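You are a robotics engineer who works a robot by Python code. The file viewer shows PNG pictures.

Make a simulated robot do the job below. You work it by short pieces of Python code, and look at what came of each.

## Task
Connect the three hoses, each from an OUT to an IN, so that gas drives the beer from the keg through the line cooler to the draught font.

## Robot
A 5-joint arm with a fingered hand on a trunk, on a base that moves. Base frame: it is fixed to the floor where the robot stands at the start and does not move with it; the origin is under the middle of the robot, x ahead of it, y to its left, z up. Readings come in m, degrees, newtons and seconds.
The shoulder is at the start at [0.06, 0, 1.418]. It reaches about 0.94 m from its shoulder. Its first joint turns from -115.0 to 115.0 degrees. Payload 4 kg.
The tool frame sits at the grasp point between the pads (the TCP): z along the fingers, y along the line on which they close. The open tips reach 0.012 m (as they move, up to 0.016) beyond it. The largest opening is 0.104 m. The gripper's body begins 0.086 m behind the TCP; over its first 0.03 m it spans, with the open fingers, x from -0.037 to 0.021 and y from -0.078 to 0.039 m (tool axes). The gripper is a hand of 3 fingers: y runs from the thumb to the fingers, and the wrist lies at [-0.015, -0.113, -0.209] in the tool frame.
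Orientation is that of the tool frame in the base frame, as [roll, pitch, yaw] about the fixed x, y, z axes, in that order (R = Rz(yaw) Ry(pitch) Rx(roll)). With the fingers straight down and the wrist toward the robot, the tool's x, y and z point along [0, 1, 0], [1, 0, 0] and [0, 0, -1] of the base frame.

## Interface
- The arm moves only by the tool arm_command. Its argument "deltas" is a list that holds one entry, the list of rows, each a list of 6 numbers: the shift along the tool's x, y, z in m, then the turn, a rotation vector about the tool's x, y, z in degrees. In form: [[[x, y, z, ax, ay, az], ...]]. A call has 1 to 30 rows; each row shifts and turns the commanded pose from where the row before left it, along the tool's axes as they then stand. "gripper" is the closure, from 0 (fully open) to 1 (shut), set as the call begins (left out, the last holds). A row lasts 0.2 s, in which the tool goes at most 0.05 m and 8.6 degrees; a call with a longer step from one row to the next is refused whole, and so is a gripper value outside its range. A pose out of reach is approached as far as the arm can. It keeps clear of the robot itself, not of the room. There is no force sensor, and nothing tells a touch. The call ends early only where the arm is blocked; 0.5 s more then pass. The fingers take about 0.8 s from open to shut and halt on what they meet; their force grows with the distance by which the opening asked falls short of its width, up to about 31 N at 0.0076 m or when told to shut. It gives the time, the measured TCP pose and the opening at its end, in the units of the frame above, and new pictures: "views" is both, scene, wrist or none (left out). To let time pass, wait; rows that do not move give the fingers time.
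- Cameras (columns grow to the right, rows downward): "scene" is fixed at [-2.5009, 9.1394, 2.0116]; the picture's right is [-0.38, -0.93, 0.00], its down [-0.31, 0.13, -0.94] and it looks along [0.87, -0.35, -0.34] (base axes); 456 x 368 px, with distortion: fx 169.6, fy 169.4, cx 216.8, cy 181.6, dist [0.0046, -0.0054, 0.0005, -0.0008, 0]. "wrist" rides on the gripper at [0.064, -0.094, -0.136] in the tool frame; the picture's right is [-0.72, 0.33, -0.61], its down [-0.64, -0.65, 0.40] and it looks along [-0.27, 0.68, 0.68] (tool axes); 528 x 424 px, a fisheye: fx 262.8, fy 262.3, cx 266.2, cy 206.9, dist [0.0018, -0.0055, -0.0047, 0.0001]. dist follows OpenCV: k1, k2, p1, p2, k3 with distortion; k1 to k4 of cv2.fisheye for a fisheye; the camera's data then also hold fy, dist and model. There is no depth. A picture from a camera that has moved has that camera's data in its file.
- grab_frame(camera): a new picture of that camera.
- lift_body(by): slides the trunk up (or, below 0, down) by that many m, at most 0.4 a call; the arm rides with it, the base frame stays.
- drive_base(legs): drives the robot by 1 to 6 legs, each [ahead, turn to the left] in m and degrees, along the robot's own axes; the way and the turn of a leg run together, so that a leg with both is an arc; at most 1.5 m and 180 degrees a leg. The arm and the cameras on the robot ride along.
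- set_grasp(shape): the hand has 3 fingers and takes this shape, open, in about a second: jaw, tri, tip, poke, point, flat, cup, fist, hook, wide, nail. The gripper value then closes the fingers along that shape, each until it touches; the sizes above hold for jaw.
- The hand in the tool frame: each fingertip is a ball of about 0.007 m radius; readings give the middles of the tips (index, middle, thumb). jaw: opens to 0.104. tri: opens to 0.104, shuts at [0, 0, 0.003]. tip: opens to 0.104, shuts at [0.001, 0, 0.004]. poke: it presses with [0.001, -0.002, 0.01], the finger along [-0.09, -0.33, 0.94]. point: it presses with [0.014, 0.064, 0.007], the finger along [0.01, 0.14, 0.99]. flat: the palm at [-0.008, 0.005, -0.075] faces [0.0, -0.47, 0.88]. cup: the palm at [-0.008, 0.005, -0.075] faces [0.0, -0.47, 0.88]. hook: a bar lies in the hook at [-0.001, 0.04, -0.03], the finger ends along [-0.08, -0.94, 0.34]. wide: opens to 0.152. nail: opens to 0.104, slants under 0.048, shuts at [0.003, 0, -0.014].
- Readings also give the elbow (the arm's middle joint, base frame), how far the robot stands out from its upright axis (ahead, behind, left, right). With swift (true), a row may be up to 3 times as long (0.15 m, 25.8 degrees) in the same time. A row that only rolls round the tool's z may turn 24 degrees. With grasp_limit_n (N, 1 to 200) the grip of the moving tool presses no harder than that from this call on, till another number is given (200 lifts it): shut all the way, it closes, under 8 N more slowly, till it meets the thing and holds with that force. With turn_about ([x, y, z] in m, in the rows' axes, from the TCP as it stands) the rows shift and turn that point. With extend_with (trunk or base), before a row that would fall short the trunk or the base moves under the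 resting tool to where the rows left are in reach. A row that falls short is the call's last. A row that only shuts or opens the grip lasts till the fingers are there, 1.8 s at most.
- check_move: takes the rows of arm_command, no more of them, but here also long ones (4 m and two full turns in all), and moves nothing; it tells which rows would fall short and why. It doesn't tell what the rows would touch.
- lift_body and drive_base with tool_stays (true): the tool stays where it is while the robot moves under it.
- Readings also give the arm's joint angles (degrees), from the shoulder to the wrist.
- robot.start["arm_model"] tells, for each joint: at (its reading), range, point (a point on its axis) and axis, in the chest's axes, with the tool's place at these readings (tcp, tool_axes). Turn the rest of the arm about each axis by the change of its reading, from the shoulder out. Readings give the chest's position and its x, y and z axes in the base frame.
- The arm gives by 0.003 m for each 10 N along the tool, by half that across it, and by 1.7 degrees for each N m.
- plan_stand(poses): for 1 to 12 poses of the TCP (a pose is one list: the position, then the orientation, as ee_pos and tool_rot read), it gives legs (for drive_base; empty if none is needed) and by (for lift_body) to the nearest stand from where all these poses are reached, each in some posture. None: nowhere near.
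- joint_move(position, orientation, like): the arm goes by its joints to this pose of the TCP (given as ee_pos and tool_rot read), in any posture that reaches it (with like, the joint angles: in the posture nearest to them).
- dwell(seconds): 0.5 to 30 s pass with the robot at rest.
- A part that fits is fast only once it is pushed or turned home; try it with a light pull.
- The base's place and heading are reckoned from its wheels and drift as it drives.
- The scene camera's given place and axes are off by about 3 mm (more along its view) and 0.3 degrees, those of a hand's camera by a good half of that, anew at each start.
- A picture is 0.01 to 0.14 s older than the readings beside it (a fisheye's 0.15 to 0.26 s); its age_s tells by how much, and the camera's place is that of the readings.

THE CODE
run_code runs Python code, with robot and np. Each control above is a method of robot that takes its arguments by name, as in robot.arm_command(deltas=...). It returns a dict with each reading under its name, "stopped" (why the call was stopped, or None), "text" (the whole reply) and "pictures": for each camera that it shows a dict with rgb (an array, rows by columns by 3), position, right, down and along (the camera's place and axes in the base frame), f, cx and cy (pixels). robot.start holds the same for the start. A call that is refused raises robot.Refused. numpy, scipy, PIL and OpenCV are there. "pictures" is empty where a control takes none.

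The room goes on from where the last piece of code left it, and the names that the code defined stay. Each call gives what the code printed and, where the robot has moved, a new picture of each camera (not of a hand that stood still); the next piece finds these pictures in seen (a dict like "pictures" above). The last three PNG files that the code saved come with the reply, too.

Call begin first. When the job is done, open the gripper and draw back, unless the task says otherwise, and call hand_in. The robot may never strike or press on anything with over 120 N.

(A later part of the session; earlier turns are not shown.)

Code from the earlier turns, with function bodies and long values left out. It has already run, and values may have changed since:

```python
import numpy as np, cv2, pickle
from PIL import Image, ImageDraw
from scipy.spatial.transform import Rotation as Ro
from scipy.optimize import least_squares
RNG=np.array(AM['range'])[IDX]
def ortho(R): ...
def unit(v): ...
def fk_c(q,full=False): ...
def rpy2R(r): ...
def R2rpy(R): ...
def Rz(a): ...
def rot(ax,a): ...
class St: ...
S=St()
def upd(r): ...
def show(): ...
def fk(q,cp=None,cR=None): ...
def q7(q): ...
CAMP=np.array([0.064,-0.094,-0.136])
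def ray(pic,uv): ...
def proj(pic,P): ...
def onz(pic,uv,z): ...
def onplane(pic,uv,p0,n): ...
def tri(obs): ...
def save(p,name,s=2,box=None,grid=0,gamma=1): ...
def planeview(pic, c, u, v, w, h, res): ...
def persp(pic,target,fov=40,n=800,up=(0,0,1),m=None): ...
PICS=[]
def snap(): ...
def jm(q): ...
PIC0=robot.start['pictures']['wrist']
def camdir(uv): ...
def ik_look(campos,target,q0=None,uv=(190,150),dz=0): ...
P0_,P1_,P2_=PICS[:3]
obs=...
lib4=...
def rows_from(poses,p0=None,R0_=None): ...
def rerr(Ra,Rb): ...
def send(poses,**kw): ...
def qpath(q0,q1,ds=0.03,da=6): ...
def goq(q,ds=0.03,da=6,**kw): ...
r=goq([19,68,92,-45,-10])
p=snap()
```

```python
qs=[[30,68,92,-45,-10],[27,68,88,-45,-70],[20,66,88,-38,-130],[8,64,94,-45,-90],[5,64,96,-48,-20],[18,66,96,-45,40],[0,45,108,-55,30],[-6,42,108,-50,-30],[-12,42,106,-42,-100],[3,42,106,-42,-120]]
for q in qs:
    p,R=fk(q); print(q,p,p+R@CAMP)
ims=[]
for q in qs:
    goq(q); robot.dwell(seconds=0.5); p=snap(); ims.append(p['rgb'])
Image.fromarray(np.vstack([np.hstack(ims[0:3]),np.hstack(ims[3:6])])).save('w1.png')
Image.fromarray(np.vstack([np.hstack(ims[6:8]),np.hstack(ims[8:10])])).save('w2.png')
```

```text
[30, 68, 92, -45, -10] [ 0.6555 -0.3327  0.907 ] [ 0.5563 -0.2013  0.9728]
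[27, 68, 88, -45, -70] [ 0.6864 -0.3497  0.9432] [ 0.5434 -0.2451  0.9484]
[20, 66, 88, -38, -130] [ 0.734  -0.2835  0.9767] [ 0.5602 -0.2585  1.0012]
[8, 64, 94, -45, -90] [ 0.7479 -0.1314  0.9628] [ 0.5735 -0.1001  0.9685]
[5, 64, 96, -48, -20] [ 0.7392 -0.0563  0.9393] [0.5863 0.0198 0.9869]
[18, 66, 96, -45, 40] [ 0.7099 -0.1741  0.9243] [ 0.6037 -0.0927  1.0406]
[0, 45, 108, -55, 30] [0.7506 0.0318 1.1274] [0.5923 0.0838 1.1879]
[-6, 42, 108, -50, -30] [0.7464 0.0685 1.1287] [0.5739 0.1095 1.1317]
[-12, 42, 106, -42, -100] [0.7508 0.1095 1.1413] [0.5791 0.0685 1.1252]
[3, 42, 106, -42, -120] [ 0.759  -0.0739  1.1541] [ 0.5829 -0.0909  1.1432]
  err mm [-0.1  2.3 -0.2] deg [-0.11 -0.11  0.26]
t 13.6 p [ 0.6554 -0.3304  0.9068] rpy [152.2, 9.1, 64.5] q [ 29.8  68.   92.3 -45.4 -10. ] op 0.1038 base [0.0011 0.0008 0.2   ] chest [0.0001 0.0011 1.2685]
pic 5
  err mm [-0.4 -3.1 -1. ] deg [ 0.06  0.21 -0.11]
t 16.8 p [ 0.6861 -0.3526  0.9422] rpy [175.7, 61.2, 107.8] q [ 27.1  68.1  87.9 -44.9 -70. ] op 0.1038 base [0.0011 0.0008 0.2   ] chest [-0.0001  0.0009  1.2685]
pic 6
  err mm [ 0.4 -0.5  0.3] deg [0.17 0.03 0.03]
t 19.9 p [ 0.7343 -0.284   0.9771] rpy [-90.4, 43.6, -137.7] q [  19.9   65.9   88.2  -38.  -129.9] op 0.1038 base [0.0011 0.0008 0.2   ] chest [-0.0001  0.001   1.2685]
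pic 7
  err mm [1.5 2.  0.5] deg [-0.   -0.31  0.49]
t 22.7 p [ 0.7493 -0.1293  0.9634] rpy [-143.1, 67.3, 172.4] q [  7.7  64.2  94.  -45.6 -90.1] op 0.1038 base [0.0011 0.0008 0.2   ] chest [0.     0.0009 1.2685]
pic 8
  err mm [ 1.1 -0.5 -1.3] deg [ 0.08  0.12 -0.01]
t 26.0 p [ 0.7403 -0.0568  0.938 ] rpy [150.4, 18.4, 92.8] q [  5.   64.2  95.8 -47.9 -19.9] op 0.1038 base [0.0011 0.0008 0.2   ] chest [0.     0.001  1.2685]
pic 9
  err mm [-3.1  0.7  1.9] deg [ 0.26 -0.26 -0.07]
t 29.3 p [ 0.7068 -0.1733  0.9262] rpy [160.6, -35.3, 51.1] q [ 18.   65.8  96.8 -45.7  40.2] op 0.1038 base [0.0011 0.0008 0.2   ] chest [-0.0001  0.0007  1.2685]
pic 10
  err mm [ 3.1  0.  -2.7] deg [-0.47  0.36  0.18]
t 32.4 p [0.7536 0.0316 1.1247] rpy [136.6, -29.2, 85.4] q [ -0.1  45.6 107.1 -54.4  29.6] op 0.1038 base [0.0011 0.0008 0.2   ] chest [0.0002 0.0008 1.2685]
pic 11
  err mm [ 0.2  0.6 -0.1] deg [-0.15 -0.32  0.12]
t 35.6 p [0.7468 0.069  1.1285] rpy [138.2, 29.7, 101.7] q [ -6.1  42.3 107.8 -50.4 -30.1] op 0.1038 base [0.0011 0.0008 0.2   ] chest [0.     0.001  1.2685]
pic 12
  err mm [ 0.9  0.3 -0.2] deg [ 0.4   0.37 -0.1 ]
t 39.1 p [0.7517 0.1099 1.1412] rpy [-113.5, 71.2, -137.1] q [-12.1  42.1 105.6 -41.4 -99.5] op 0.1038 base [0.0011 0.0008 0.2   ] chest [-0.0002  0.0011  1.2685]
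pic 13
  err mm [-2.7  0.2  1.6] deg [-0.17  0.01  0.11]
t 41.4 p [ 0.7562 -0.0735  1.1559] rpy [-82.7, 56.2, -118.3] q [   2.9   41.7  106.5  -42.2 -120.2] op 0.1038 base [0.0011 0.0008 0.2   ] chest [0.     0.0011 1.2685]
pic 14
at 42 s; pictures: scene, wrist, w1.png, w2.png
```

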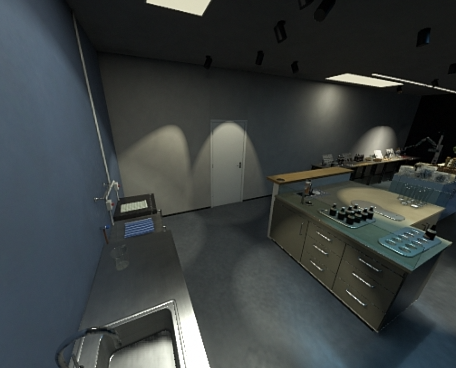

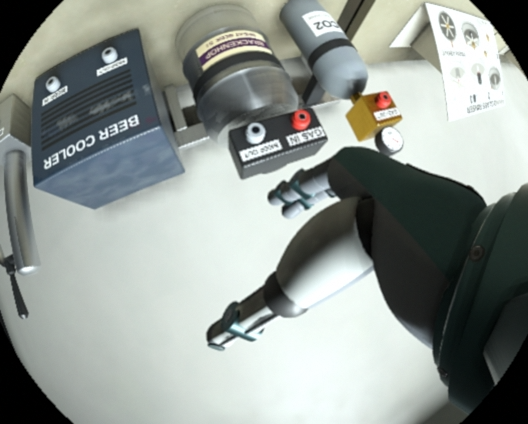

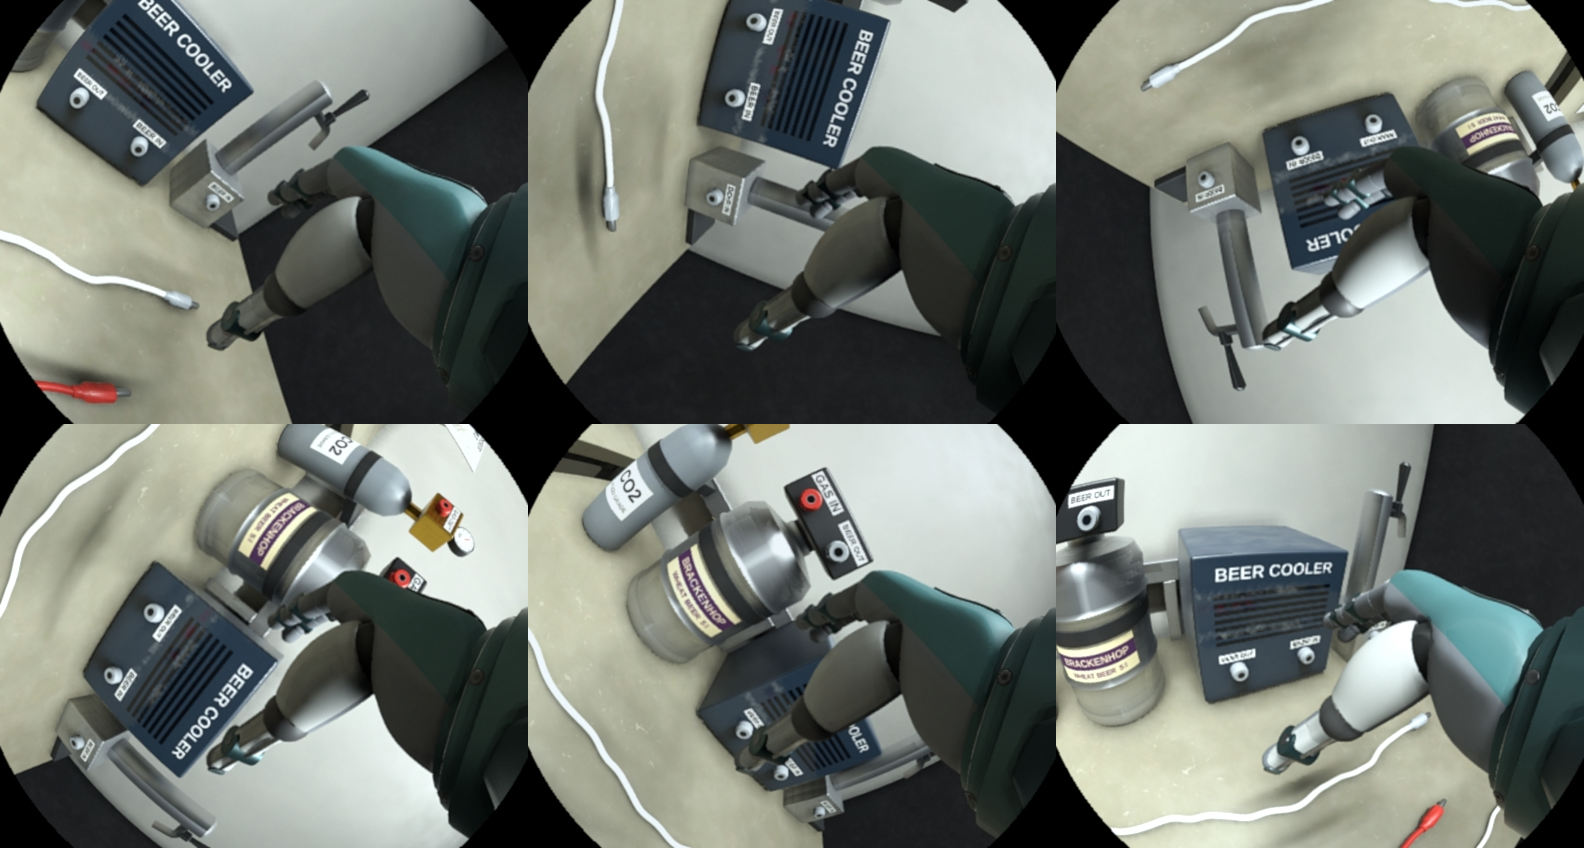

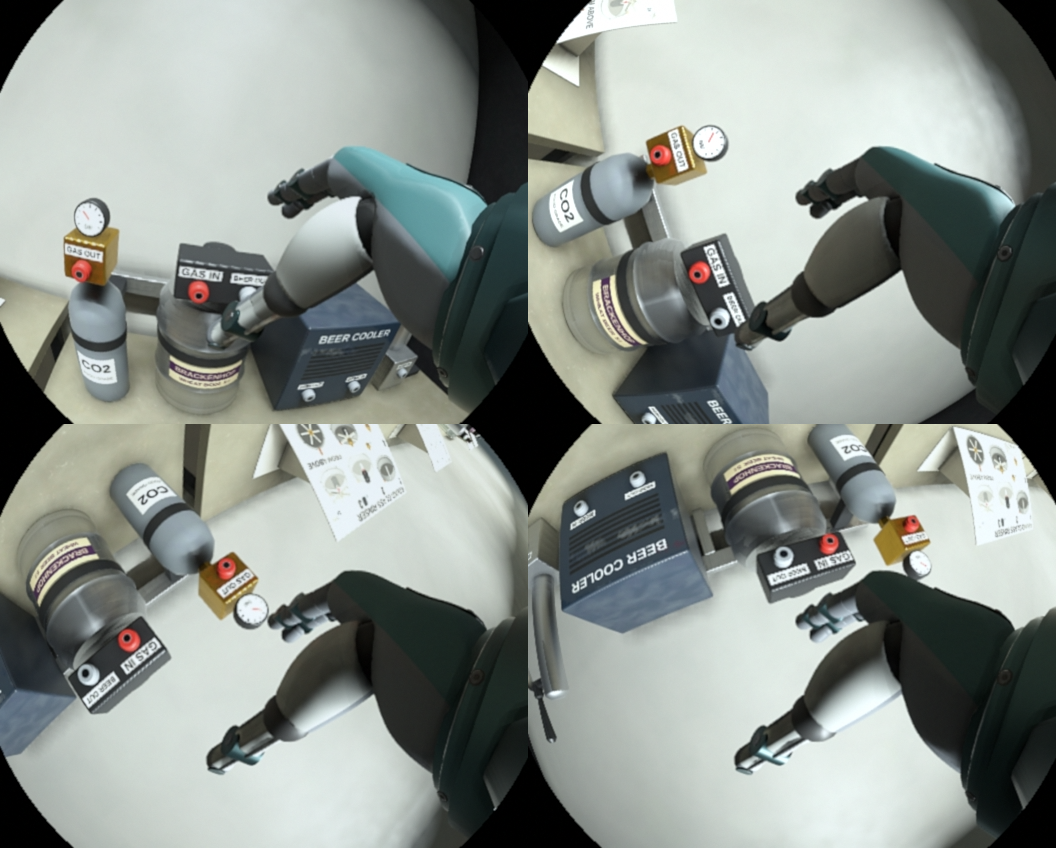

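```python
lib5=r'''
from scipy import ndimage as ndi
def darkblob(pic,uv0,rad,chan='max'):
    a=np.array(pic['rgb']).astype(np.float32).max(2)
    k=6; W=int(max(rad*3,6))+3
    g=cv2.getRectSubPix(a,(2*W+1,2*W+1),(float(uv0[0]),float(uv0[1])))
    g=cv2.resize(g,None,fx=k,fy=k,interpolation=cv2.INTER_CUBIC)
    s=rad*k*0.6
    dog=ndi.gaussian_filter(g,s*1.7)-ndi.gaussian_filter(g,s)
    yy,xx=np.mgrid[:g.shape[0],:g.shape[1]]; c=(g.shape[0]-1)/2
    # need bright ring all round
    ring=np.full(g.shape,1e9,np.float32); gs=ndi.gaussian_filter(g,k*0.5)
    for t in np.arange(0,360,30):
        ring=np.minimum(ring,ndi.shift(gs,(rad*k*1.5*np.sin(np.radians(t)),rad*k*1.5*np.cos(np.radians(t))),order=1))
    sc=dog+0.5*(ring-gs)
    sc[np.hypot(xx-c,yy-c)>k*max(rad*1.8,5)]=-1e9
    y,x=np.unravel_index(sc.argmax(),sc.shape)
    lo=gs[y,x]
    ang=np.radians(np.arange(0,360,15)); rr=np.arange(0,rad*k*2.2,0.5); pts=[]
    for t in ang:
        pr=ndi.map_coordinates(g,[y+rr*np.sin(t),x+rr*np.cos(t)],order=1)
        hi=pr.max(); i=np.argmax(pr>(lo+hi)/2); pts.append([x+rr[i]*np.cos(t),y+rr[i]*np.sin(t)])
    e=cv2.fitEllipse(np.array(pts,np.float32))
    return np.array(uv0)+(np.array(e[0])-c)/k, sc.max(), np.array(e[1])/k
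def sheet(items,W=14,s=5,cols=12):
    tiles=[]
    for pic,uv,marks,txt in items:
        g=cv2.getRectSubPix(np.array(pic['rgb']).astype(np.uint8),(2*W+1,2*W+1),(float(uv[0]),float(uv[1])))
        im=Image.fromarray(g).resize(((2*W+1)*s,)*2,Image.BICUBIC); d=ImageDraw.Draw(im); c=(2*W+1)*s/2-.5
        for m,col in marks:
            x,y=(np.array(m)-uv)*s+c; d.ellipse([x-1.5,y-1.5,x+1.5,y+1.5],fill=col)
        d.text((2,2),txt,fill=(255,255,0)); tiles.append(np.array(im))
    while len(tiles)%cols: tiles.append(tiles[0]*0)
    return Image.fromarray(np.vstack([np.hstack(tiles[i:i+cols]) for i in range(0,len(tiles),cols)]))
'''
exec(lib5); open('lib5.py','w').write(lib5)
PORT={k:tri(obs[k])[0] for k in ['gasout','kegin','kegout','coolL','coolR','font']}
man={'coolL':[(4,(157,185)),(5,(78,100)),(6,(226,21)),(7,(319,122)),(8,(153,188)),(10,(185,250))],
'coolR':[(4,(215,232)),(5,(139,148)),(6,(205,98)),(7,(244,143)),(8,(111,251)),(10,(251,234))],
'font':[(5,(211,202)),(6,(184,198)),(7,(149,179)),(8,(77,319))],
'kegout':[(9,(310,127)),(10,(32,95)),(12,(191,320)),(13,(87,250)),(14,(256,130))],
'kegin':[(9,(283,75)),(11,(198,293)),(12,(171,272)),(13,(128,214)),(14,(302,118))],
'gasout':[(11,(80,272)),(12,(131,156)),(13,(226,142)),(14,(384,98))]}
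for k,o in man.items():
    PORT[k],e=tri([(PICS[i],uv) for i,uv in o]); print(k,PORT[k],e)
DET=[];items=[]
for k,X in PORT.items():
    for i,p in enumerate(PICS):
        uv=proj(p,X)
        if not(8<uv[0]<520 and 8<uv[1]<416) or np.hypot(uv[0]-266,uv[1]-207)>280: continue
        rad=0.0048/np.linalg.norm(X-p['position'])*262
        if rad<2.3: continue
        u,sc,ax=darkblob(p,uv,rad)
        DET.append((k,i,u,sc,ax)); items.append((p,u,[(u,(0,255,0)),(uv,(255,0,255))],f'{len(DET)-1} {k} {i} {sc:.0f}'))
sheet(items,cols=10).save('w1.png')
```

```text
coolL [ 0.8726 -0.1717  0.8021] [array([ 1.7, -0.6]), array([-1.7, -0.7]), array([ 0.4, -0.5]), array([-1.5,  0.9]), array([-2.4,  1.2]), array([-2.2,  1. ])]
coolR [ 0.8752 -0.2811  0.8016] [array([0.7, 0.6]), array([-2.1,  0.2]), array([-0.2, -0.5]), array([-0.3,  2.4]), array([-1. ,  1.1]), array([-1.2,  0.3])]
font [ 0.8873 -0.4402  0.7979] [array([-0.5,  1.2]), array([ 1. , -0.6]), array([0.4, 2.2]), array([-1.4, -0.8])]
kegout [ 0.8717 -0.0085  1.0218] [array([-1.3,  0.5]), array([-3.4,  0.6]), array([-2. ,  0.8]), array([-0.8,  1.6]), array([-0.6,  3.2])]
kegin [0.8703 0.0562 1.0229] [array([-1. , -1.1]), array([-1.4,  1.5]), array([-2.3,  1.5]), array([0.1, 3.1]), array([0.4, 2.2])]
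gasout [0.8664 0.2019 1.023 ] [array([-1.4,  2.1]), array([-2.4, -0.4]), array([-0.9,  2.7]), array([0.6, 2. ])]
at 42 s; pictures: w1.png
```

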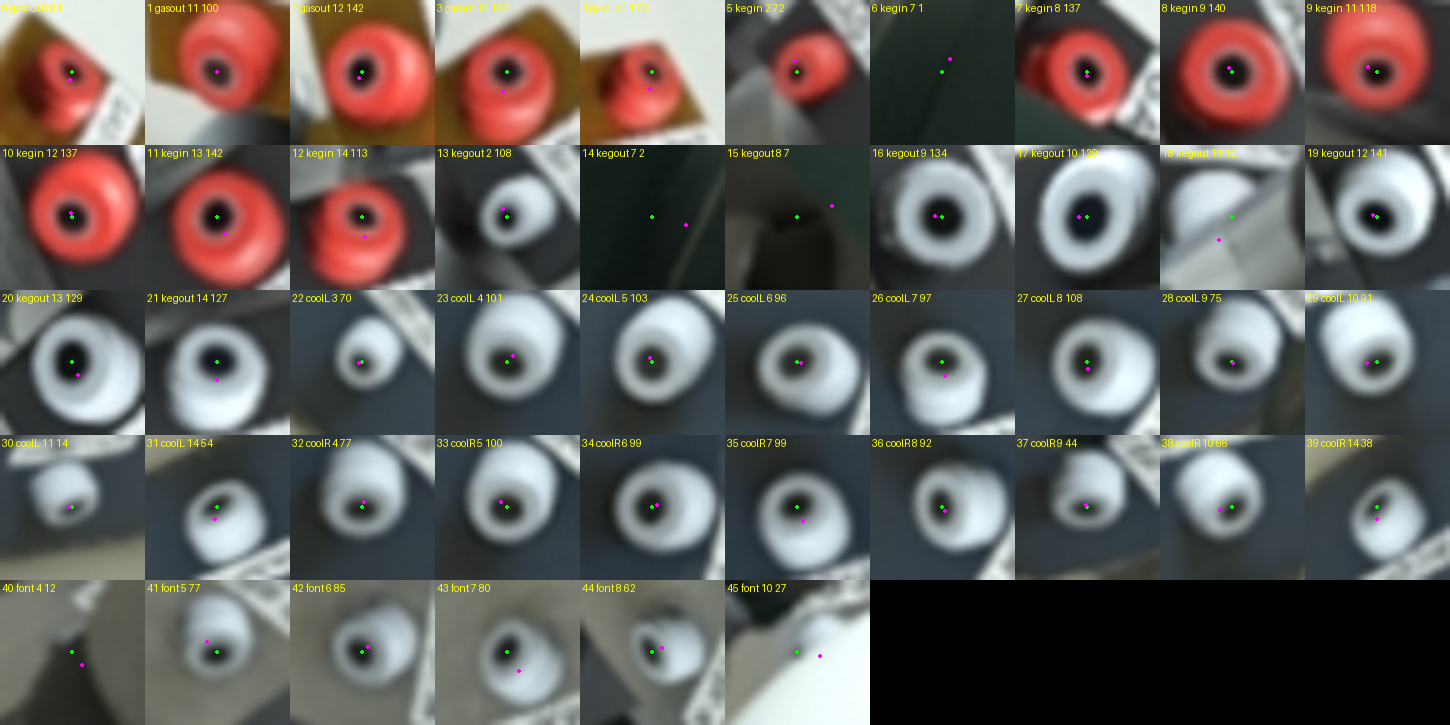

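```python
lib6=r'''
HE=np.zeros(6)
def corr(pic,he=None,d=None):
    he=HE if he is None else he
    C=np.array([pic['right'],pic['down'],pic['along']]).T
    o=np.array(pic['position'])+C@he[:3]; C2=C@Ro.from_rotvec(he[3:6]).as_matrix()
    if d is not None:
        D=Ro.from_rotvec(d[3:]).as_matrix(); o=pic['tp']+D@(o-pic['tp'])+d[:3]; C2=D@C2
    p=dict(pic); p.update(position=o,right=C2[:,0],down=C2[:,1],along=C2[:,2]); return p
'''
exec(lib6); open('lib6.py','w').write(lib6)
good=[d for d in DET if d[3]>50]
keys=list(PORT); pidx=sorted({d[1] for d in good})
def ba(sp,sr):
    def res(x):
        he=x[:6]; X=x[6:24].reshape(6,3); D=x[24:].reshape(-1,6)
        cp={i:corr(PICS[i],he,D[j]) for j,i in enumerate(pidx)}
        r=[(proj(cp[i],X[keys.index(k)])-u)/0.3 for k,i,u,_,_ in good]
        return np.r_[np.ravel(r),he[:3]/0.002,he[3:]/np.radians(0.25),(D[:,:3]/sp).ravel(),(D[:,3:]/np.radians(sr)).ravel()]
    x0=np.r_[np.zeros(6),np.ravel([PORT[k] for k in keys]),np.zeros(6*len(pidx))]
    s=least_squares(res,x0,x_scale=1e-3); return s
for sp,sr in [(1e-5,1e-3),(0.0005,0.1),(0.001,0.2)]:
    s=ba(sp,sr); x=s.x; print(sp,sr,'rms px',np.std(s.fun[:2*len(good)])*0.3,'cost',s.cost,'he',x[:3]*1000,np.degrees(x[3:6])); print(x[6:24].reshape(6,3))
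D=x[24:].reshape(-1,6); print(np.c_[pidx,D[:,:3]*1000,np.degrees(D[:,3:])].round(2))
print([ (k,i,np.round(ax/262*np.linalg.norm(PORT[k]-PICS[i]['position'])*1000,1)) for k,i,u,_,ax in good if i in (9,10,13)])
```

```text
1e-05 0.001 rms px 0.4625533395026038 cost 92.5322407625452 he [ 1.7725  1.3653 -5.1021] [-0.1662 -0.1856 -0.0664]
[[ 0.8583  0.2008  1.0234]
 [ 0.8611  0.0539  1.0231]
 [ 0.8619 -0.0097  1.0231]
 [ 0.8658 -0.1713  0.803 ]
 [ 0.8686 -0.2814  0.8024]
 [ 0.8699 -0.436   0.8032]]
0.0005 0.1 rms px 0.11220495910918794 cost 19.940274253585685 he [ 0.7362  1.1193 -2.6069] [-0.1648 -0.2035 -0.0497]
[[ 0.8623  0.2017  1.022 ]
 [ 0.8646  0.0542  1.0218]
 [ 0.8654 -0.0097  1.0218]
 [ 0.8696 -0.1721  0.8008]
 [ 0.8721 -0.2826  0.8003]
 [ 0.8746 -0.4386  0.8002]]
0.001 0.2 rms px 0.053042487265362065 cost 7.467116605507965 he [-0.1045  1.0575 -1.2267] [-0.1506 -0.1697 -0.0417]
[[ 0.8642  0.2021  1.0213]
 [ 0.8666  0.0543  1.0211]
 [ 0.8676 -0.0097  1.0211]
 [ 0.8716 -0.1726  0.7995]
 [ 0.874  -0.2833  0.7992]
 [ 0.877  -0.44    0.7988]]
[[ 2.   -0.04  0.8   0.24  0.15 -0.05  0.17]
 [ 3.   -0.14 -0.06 -0.19 -0.02  0.07 -0.01]
 [ 4.    0.32 -0.58  1.07 -0.01 -0.15 -0.1 ]
 [ 5.    0.09 -0.3  -0.25  0.06  0.03 -0.07]
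 [ 6.   -0.35  0.21 -0.13 -0.05  0.05  0.06]
 [ 7.    0.22  0.1   0.23 -0.09 -0.05  0.09]
 [ 8.   -0.31  0.51 -0.8  -0.01  0.08  0.03]
 [ 9.    0.23  0.09 -0.25 -0.   -0.01  0.04]
 [10.   -0.08  0.09 -0.22  0.14  0.06 -0.01]
 [11.   -0.14 -0.59 -0.03 -0.04  0.01 -0.04]
 [12.   -0.47  0.26 -0.57 -0.07  0.08  0.07]
 [13.    0.7  -0.39  0.13  0.02 -0.07 -0.06]
 [14.   -0.02 -0.14  0.78  0.06 -0.05 -0.02]]
[('gasout', 13, array([7. , 7.4])), ('kegin', 9, array([7.9, 8.6])), ('kegin', 13, array([7.7, 8.3])), ('kegout', 9, array([ 9.9, 10. ])), ('kegout', 10, array([ 9.5, 11.7])), ('kegout', 13, array([ 9.1, 10.7])), ('coolL', 9, array([7.3, 9.9])), ('coolL', 10, array([7.7, 9.7])), ('coolR', 10, array([7. , 9.7]))]
at 42 s; pictures: none, as the robot has not moved
```

```python
s=ba(0.0005,0.1); HE=s.x[:6].copy()
PORT={k:s.x[6:24].reshape(6,3)[i].copy() for i,k in enumerate(keys)}
def tool2w(P,pic=None):
    return (S.p if pic is None else pic['tp'])+np.array(P)@(S.R if pic is None else pic['tR']).T
def overlay(pic,lines,name,s=3,box=None,gamma=1):
    box=box or (0,0,528,424); box=[int(b) for b in box]; im=save(pic,None,s,box,gamma=gamma); d=ImageDraw.Draw(im)
    for P,col in lines:
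        uv=(proj(pic,np.array(P).reshape(-1,3))-box[:2]+.5)*s-.5
        if len(uv)==1: x,y=uv[0]; d.ellipse([x-2,y-2,x+2,y+2],fill=col)
        else: d.line([tuple(u) for u in uv],fill=col,width=1)
    if name: im.save(name)
    return im
Z=[[0]*6]
ims=[]
for sh in ['jaw','tri']:
    if sh!='jaw': upd(robot.set_grasp(shape=sh))
    r=upd(robot.arm_command(deltas=[Z*4],gripper=0.84)); print(r['opening'],r['fingertips']); show()
    p=corr(snap()); L=[]
    for t in r['fingertips']: L.append((tool2w(t),(255,0,0)))
    for sg,col in [(1,(0,255,0)),(-1,(0,0,255))]:
        for a in (15,30):
            d=np.array([sg*np.cos(np.radians(a)),0,np.sin(np.radians(a))])
            L.append((tool2w([[0,0,0],d*0.06]),col))
            for t in (0.015,0.03,0.045): L.append((tool2w(d*t),col))
    ims.append(np.array(overlay(p,L,None,3,(150,140,400,400))))
Image.fromarray(np.hstack(ims)).save('w1.png')
upd(robot.set_grasp(shape='jaw')); show()
```

```text
0.0143 [[0.0061, 0.0153, 0.0037], [-0.0107, 0.0146, 0.0039], [-0.0004, -0.0151, 0.003]]
t 44.0 p [ 0.756  -0.074   1.1556] rpy [-82.7, 56.2, -118.2] q [   3.    41.7  106.6  -42.3 -120.1] op 0.0143 base [0.0011 0.0008 0.2   ] chest [0.     0.001  1.2685]
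pic 15
0.0155 [[0.0098, 0.0154, 0.0031], [-0.0093, 0.0146, 0.0045], [0.0001, -0.0158, 0.0027]]
t 47.1 p [ 0.756  -0.074   1.1556] rpy [-82.7, 56.2, -118.2] q [   3.    41.7  106.6  -42.3 -120.1] op 0.0155 base [0.0011 0.0008 0.2   ] chest [0.     0.001  1.2685]
pic 16
t 48.0 p [ 0.756  -0.074   1.1556] rpy [-82.7, 56.2, -118.2] q [   3.    41.7  106.6  -42.3 -120.1] op 0.0981 base [0.0011 0.0008 0.2   ] chest [0.     0.001  1.2685]
at 48 s; pictures: scene, wrist, w1.png
```

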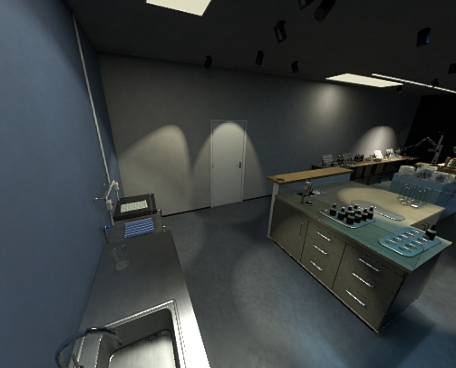

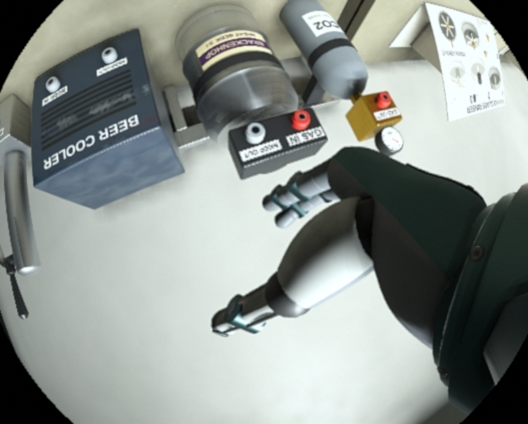

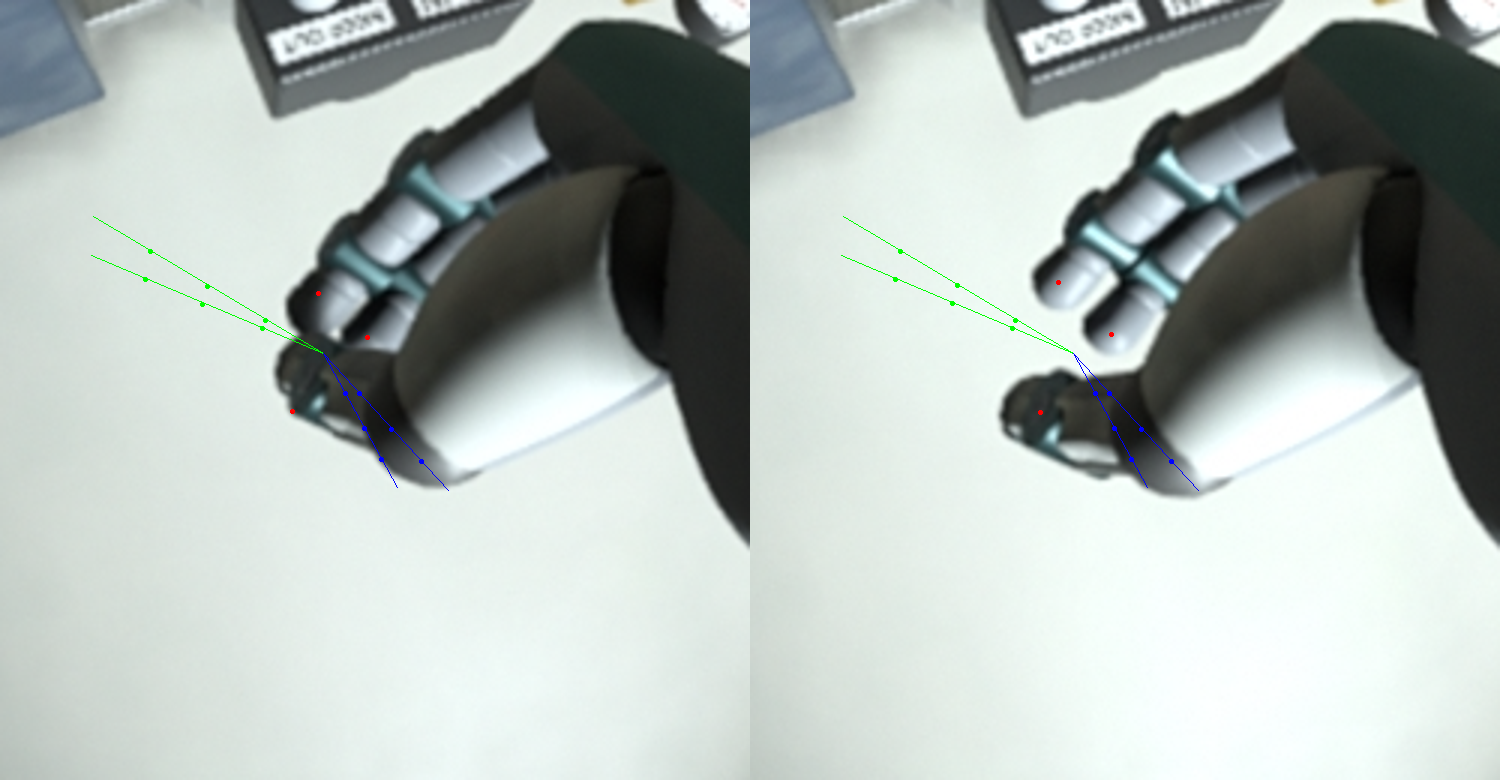

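```python
def snap(wait=0.5):
    if wait: upd(robot.dwell(seconds=wait))
    r=robot.grab_frame(camera='wrist'); p=dict(r['pictures']['wrist']); p['tp']=S.p.copy(); p['tR']=S.R.copy(); p['base']=S.base.copy(); p['q']=S.q.copy()
    PICS.append(p); print('pic',len(PICS)-1); return corr(p)
upd(robot.arm_command(deltas=[Z*2],gripper=0))
goq([0,40,118,-30,-20])
qs=[[-20,50,112,-22,0],[-8,56,106,-15,-10],[-22,58,84,5,0],[20,56,106,-15,0],[42,58,92,-5,0]]
ims=[]
for q in qs:
    p,R=fk(q); print(q,p,p+R@CAMP)
```

```text
err mm [ 2.8  1.5 -1.8] deg [ 0.67 -0.1  -0.17]
t 52.4 p [0.6389 0.0047 1.0126] rpy [166.5, 15.0, 102.4] q [ -0.2  40.5 117.4 -30.  -19.2] op 0.0981 base [0.0011 0.0008 0.2   ] chest [0.     0.0009 1.2685]
[-20, 50, 112, -22, 0] [0.5747 0.2044 0.9292] [0.458  0.23   1.0601]
[-8, 56, 106, -15, -10] [0.5976 0.0854 0.8837] [0.4959 0.1359 1.0198]
[-22, 58, 84, 5, 0] [0.6606 0.26   0.9435] [0.5585 0.2877 1.0857]
[20, 56, 106, -15, 0] [ 0.5781 -0.1715  0.8848] [ 0.5209 -0.0826  1.0271]
[42, 58, 92, -5, 0] [ 0.5334 -0.4049  0.9151] [ 0.5099 -0.2976  1.0543]
at 52 s; pictures: scene, wrist
```

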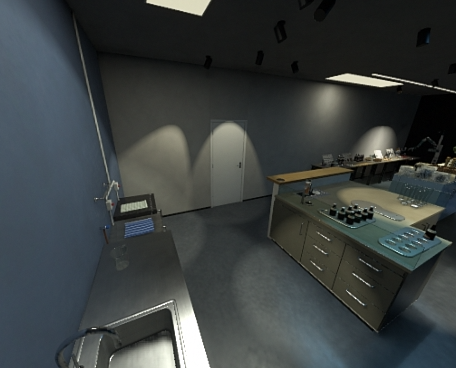

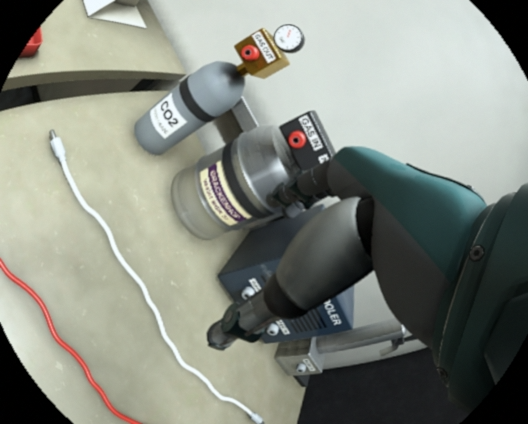

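```python
qs=[[-20,50,112,-10,0],[-18,58,84,15,0],[-8,54,106,5,-10],[25,54,106,0,0],[44,56,92,10,0]]
ims=[]
for q in qs:
    goq(q); p=snap(); ims.append(p['rgb'])
ims.append(ims[0]*0)
Image.fromarray(np.vstack([np.hstack(ims[0:3]),np.hstack(ims[3:6])])).save('w1.png')
```

```text
err mm [ 2.6  0.1 -3.2] deg [ 0.03  0.21 -0.4 ]
t 54.6 p [0.5351 0.1892 0.9046] rpy [-170.8, -0.1, 109.6] q [-19.9  50.7 111.2  -9.7   0.4] op 0.0981 base [0.0011 0.0008 0.2   ] chest [-0.0001  0.0005  1.2688]
pic 17
  err mm [0.7 0.9 1.4] deg [-0.02  0.4  -0.2 ]
t 56.5 p [0.6405 0.2054 0.9314] rpy [-165.6, -0.1, 107.8] q [-18.   58.   83.7  15.7   0.2] op 0.0981 base [0.0011 0.0008 0.2   ] chest [-0.0002  0.0003  1.2688]
pic 18
  err mm [-2.2 -0.1  1.3] deg [-0.01 -0.35  0.05]
t 58.7 p [0.5294 0.0752 0.8818] rpy [-158.1, 2.7, 107.7] q [ -8.   53.7 106.7   4.3 -10.1] op 0.0981 base [0.0011 0.0008 0.2   ] chest [-0.      0.0003  1.2688]
pic 19
  err mm [-2.5  1.4  2.4] deg [-0.03 -0.33 -0.2 ]
t 61.7 p [ 0.5171 -0.1962  0.8867] rpy [-163.3, -0.1, 64.8] q [ 25.   53.2 107.1  -0.8   0.2] op 0.0981 base [0.0011 0.0008 0.2   ] chest [0.0001 0.0003 1.2688]
pic 20
  err mm [-1.3  3.   4.1] deg [-0.21 -0.36 -0.2 ]
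t 64.0 p [ 0.4843 -0.387   0.9192] rpy [-165.4, -0.1, 45.8] q [43.9 55.2 93.   9.5  0.3] op 0.0981 base [0.0011 0.0008 0.2   ] chest [-0.     -0.0001  1.2694]
pic 21
at 64 s; pictures: scene, wrist, w1.png
```

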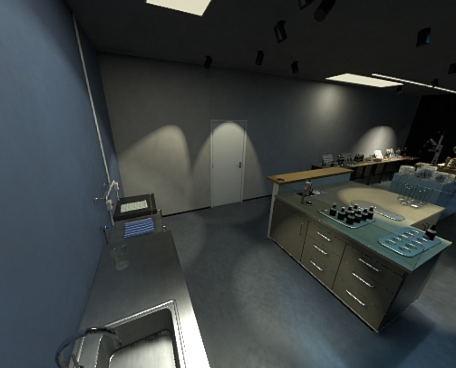

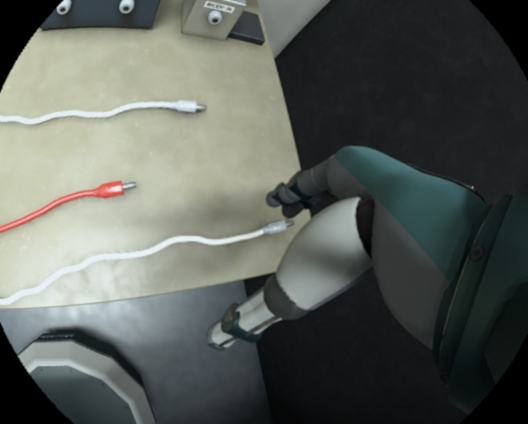

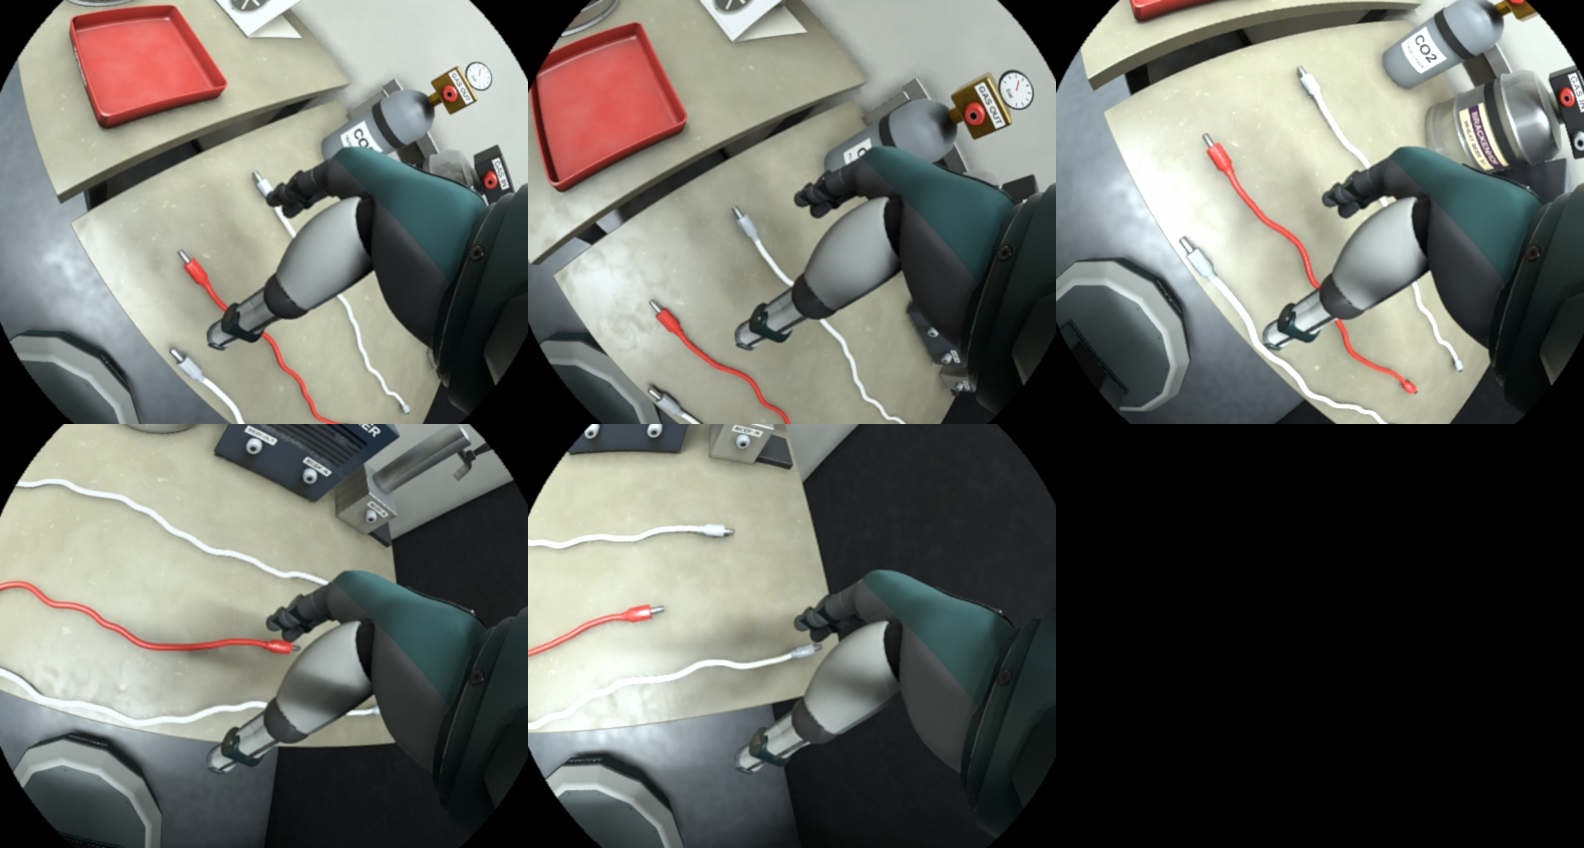

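```python
def topview(pic,c,z,w=0.12,h=0.12,res=0.0003,grid=0.01,lab=2):
    # up in picture = +x, right = -y
    a=planeview(pic,[c[0],c[1],z],[0,-1,0],[-1,0,0],w,h,res); im=Image.fromarray(a); d=ImageDraw.Draw(im)
    if grid:
        for i in range(int(np.ceil((c[0]-h/2)/grid)),int(np.floor((c[0]+h/2)/grid))+1):
            Y=(c[0]+h/2-i*grid)/res-.5
            if i%lab==0: d.text((1,Y-5),f'{i*grid:.2f}',fill=(0,0,255))
            for j in range(int(np.ceil((c[1]-w/2)/grid)),int(np.floor((c[1]+w/2)/grid))+1):
                X=(c[1]+w/2-j*grid)/res-.5; d.ellipse([X-1,Y-1,X+1,Y+1],fill=(255,0,255))
        for j in range(int(np.ceil((c[1]-w/2)/grid)),int(np.floor((c[1]+w/2)/grid))+1):
            if j%lab==0: d.text(((c[1]+w/2-j*grid)/res-12,1),f'{j*grid:.2f}',fill=(0,0,255))
    return np.array(im)
def sweep(ids,c,w,h,zs):
    out=[]
    for z in zs:
        ims=[planeview(corr(PICS[i]),[c[0],c[1],z],[0,-1,0],[-1,0,0],w,h,0.0005).astype(np.float32)[...,2] for i in ids]
        ims=[ndi.gaussian_filter(a,1)-ndi.gaussian_filter(a,12) for a in ims]; ims=[a/a.std() for a in ims]
        out.append(np.mean([ (a*b).mean() for i,a in enumerate(ims) for b in ims[:i]]))
    return zs[np.argmax(out)],max(out)
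zs=np.arange(0.72,0.78,0.0005)
print('redL',sweep([17,18,19],(0.55,0.2),0.08,0.05,zs))
print('w1L',sweep([18,19],(0.705,0.24),0.08,0.05,zs))
print('w1R',sweep([5,6,7,21],(0.71,-0.39),0.08,0.05,zs))
print('table',sweep([4,5,8,20],(0.76,-0.05),0.1,0.08,zs),sweep([4,9,20],(0.76,-0.02),0.1,0.08,zs))
z=0.752
Image.fromarray(np.vstack([np.hstack([topview(corr(PICS[i]),(0.55,0.2),z) for i in (17,18,19)]),np.hstack([topview(corr(PICS[i]),c,z) for i,c in ((18,(0.705,0.24)),(19,(0.705,0.24)),(19,(0.47,0.12)))]),np.hstack([topview(corr(PICS[i]),(0.71,-0.39),z) for i in (5,6,21)])])).save('w1.png')
```

```text
redL (np.float64(0.7479999999999969), np.float32(0.7915712))
w1L (np.float64(0.7454999999999972), np.float32(0.71388775))
w1R (np.float64(0.7534999999999963), np.float32(0.8442916))
code16:18: RuntimeWarning: invalid value encountered in divide
  ims=[ndi.gaussian_filter(a,1)-ndi.gaussian_filter(a,12) for a in ims]; ims=[a/a.std() for a in ims]
table (np.float64(0.72), np.float32(nan)) (np.float64(0.7544999999999962), np.float32(0.21488394))
at 64 s; pictures: w1.png
```

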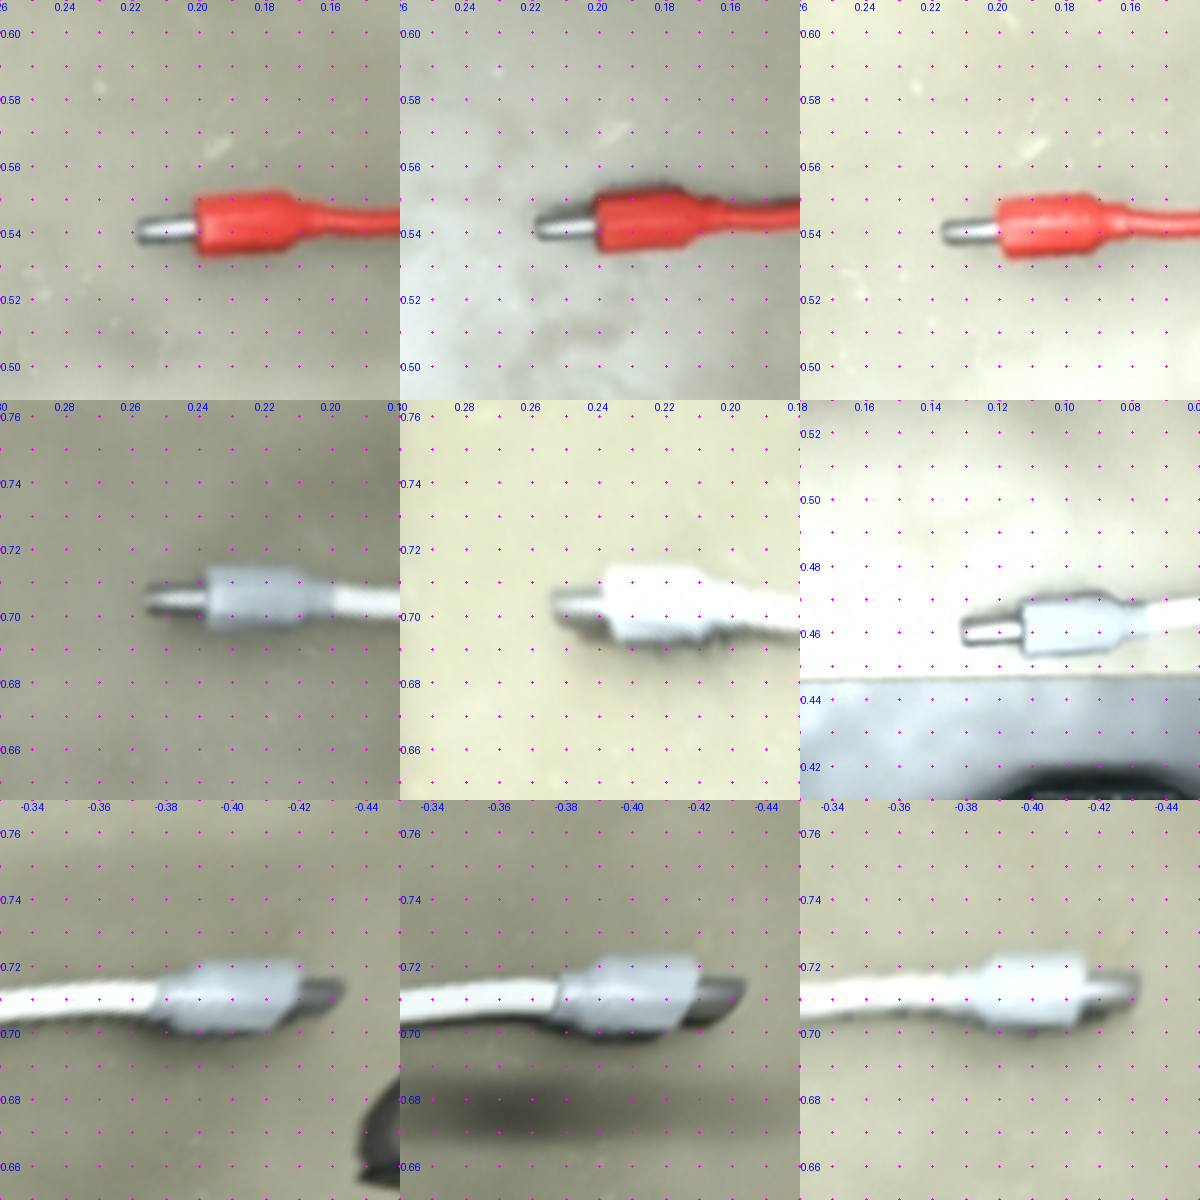

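```python
for i in range(17,22): print(PICS[i]['tp'],PICS[i]['q'], (fk(PICS[i]['q'])[0]-PICS[i]['tp'])*1000, rerr(fk(PICS[i]['q'])[1],PICS[i]['tR']))
print('wall',onz(corr(PICS[21]),[(244,281),(258,350),(273,422)],0))
print('wall0',onz(PIC0,[(66,216),(130,330),(225,422)],0))
print('tab',sweep([17,18,19],(0.578,0.21),0.06,0.035,zs))
print('tab',sweep([4,5,9,20],(0.76,0.0),0.08,0.05,zs))
a=np.hstack([topview(corr(PICS[i]),(0.72,-0.14),0.742,1.0,0.6,0.001,0.05) for i in (20,)]); Image.fromarray(a).save('w1.png')
Image.fromarray(np.hstack([planeview(corr(PICS[i]),[0.895,-0.23,0.84],[0,-1,0],[0,0,-1],0.3,0.3,0.0006) for i in (4,5,8)])).save('w2.png')
save(PICS[19],'w3.png',2,gamma=0.5)
```

```text
[0.535  0.1895 0.9049] [-20.   50.7 111.2  -9.8   0.5] [-0.1736 -0.0986  0.4769] [ 0.118   0.0598 -0.0404]
[0.6408 0.2055 0.9313] [-18.   58.   83.8  15.5   0.2] [-1.1196 -0.9521 -0.2083] [-0.0297  0.0071 -0.083 ]
[0.5295 0.0748 0.8819] [ -7.9  53.8 106.7   4.4 -10.1] [-0.5873 -0.82   -1.12  ] [ 0.0331  0.1564 -0.0462]
[ 0.5176 -0.1974  0.8876] [ 25.1  53.2 107.1  -0.8   0.1] [-0.03   -0.047   1.0018] [-0.0551 -0.1825 -0.0922]
[ 0.4861 -0.3885  0.9192] [44.  55.2 92.9  9.5  0.2] [-1.0254 -0.6495  0.7735] [-0.0164  0.0283  0.0166]
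wall [[ 0.3686 -0.8069  0.    ]
 [ 0.029  -0.8143  0.    ]
 [-0.4168 -0.8144  0.    ]]
wall0 [[ 0.9974 -0.8367  0.    ]
 [ 0.3228 -0.7659  0.    ]
 [-0.2675 -0.7585  0.    ]]
tab (np.float64(0.7369999999999981), np.float32(0.55442256))
tab (np.float64(0.72), np.float32(nan))
at 64 s; pictures: w1.png, w2.png, w3.png
```

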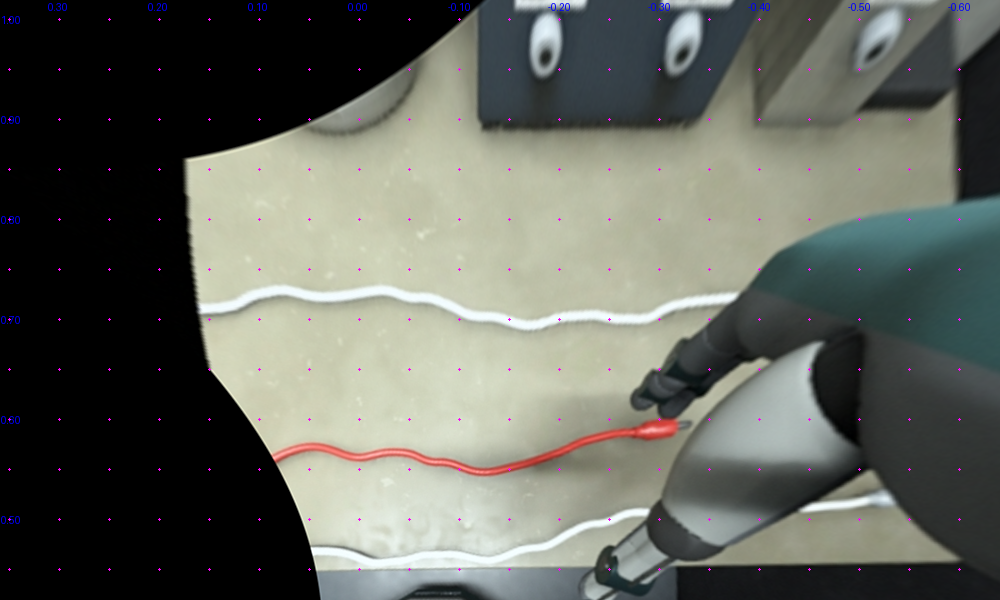

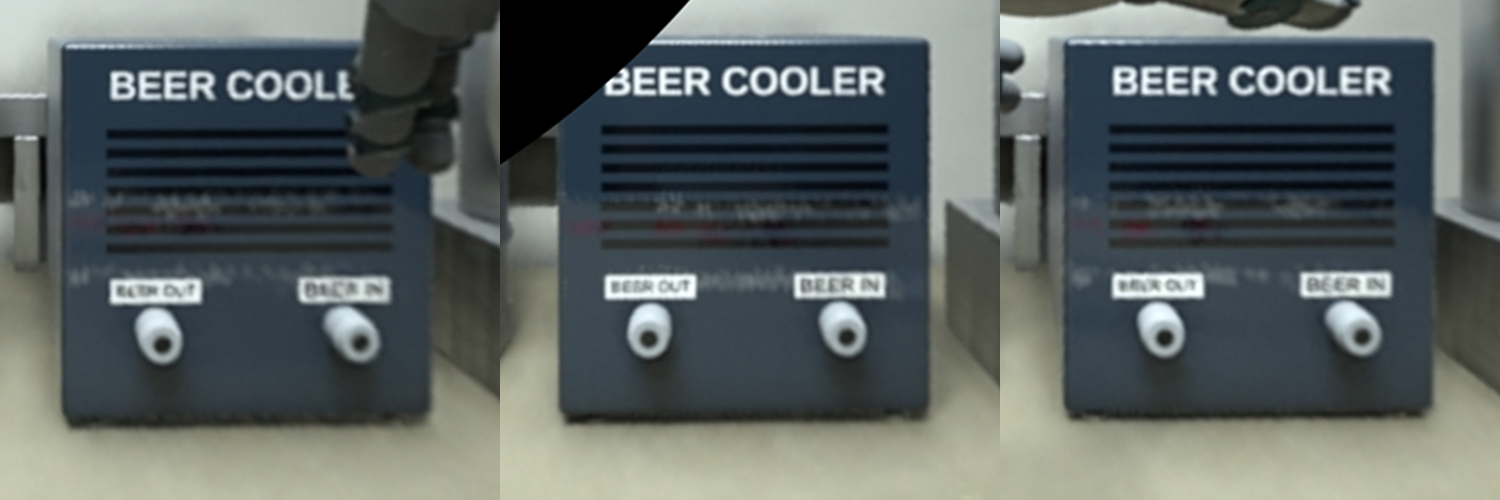

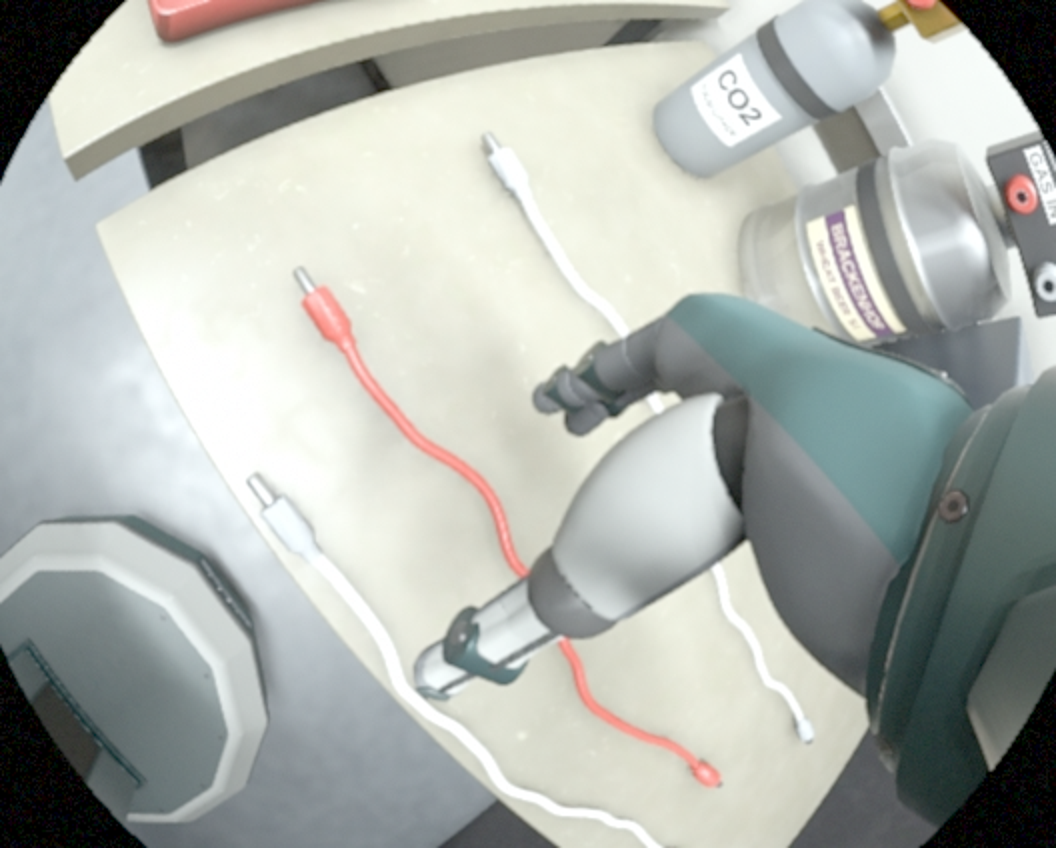

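```python
lib7=r'''
def ik_pd(pt,dt,P,D,q0=None,cp=None,cR=None):
    # tool point pt to world P, tool direction dt to world D
    def res(q):
        p,R=fk(q,cp,cR); return np.r_[(p+R@pt-P)*100,(R@dt-D)*20]
    s=least_squares(res,np.clip(S.q if q0 is None else q0,RNG[:,0]+.6,RNG[:,1]-.6),bounds=(RNG[:,0]+.5,RNG[:,1]-.5),xtol=1e-10,ftol=1e-10)
    return s.x,np.sqrt(2*s.cost)
def dtool(a): return np.array([np.cos(np.radians(a)),0,np.sin(np.radians(a))])
'''
exec(lib7); open('lib7.py','w').write(lib7)
for a in (25,15,5):
    q,c=ik_pd(np.zeros(3),dtool(a),[0.62,-0.1,0.9],[1,0,0],[10,50,90,20,90]); print(q,c)
    r=goq(q); r=upd(robot.dwell(seconds=0.5)); print(a,'stands out',r['stands out'],'rel TCP',r['stands out'][0]+S.base[0]-S.p[0],'cam',S.R@CAMP)
```

```text
[ 13.6658  55.8347 101.8199   2.0069  91.1421] 3.378152604797908e-12
  err mm [-0.8 -2.6 -4.7] deg [0.   0.44 0.04]
t 67.6 p [ 0.6192 -0.1026  0.8953] rpy [-142.7, -19.9, -14.8] q [ 13.9  56.5 101.2   2.4  90.8] op 0.0981 base [0.0011 0.0008 0.2   ] chest [-0.0001 -0.0002  1.2694]
25 stands out [0.637, 0.286, 0.326, 0.326] rel TCP 0.01880000000000004 cam [ 0.0019 -0.0084  0.1771]
[13.816  57.108  94.679  15.9095 85.0351] 2.655740784958154e-14
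  err mm [0.9 0.9 1.2] deg [-0.02 -0.05 -0.17]
t 69.0 p [ 0.6209 -0.0991  0.9012] rpy [-144.1, -12.3, -8.9] q [13.7 57.  94.8 15.9 85.3] op 0.0981 base [0.0011 0.0008 0.2   ] chest [-0.0001  0.0001  1.2694]
15 stands out [0.662, 0.286, 0.326, 0.326] rel TCP 0.042100000000000026 cam [ 0.026  -0.0084  0.1752]
[13.9209 60.0144 85.8205 30.045  79.0602] 8.726828075207678e-13
  err mm [-1.2 -0.3 -0.4] deg [-0.01  0.04  0.05]
t 70.4 p [ 0.6188 -0.1003  0.8996] rpy [-143.8, -4.0, -2.9] q [13.9 60.  85.9 30.1 79. ] op 0.0981 base [0.0011 0.0008 0.2   ] chest [-0.0001 -0.      1.2694]
5 stands out [0.689, 0.286, 0.326, 0.326] rel TCP 0.07119999999999993 cam [ 0.0517 -0.0072  0.1694]
at 71 s; pictures: scene, wrist
```

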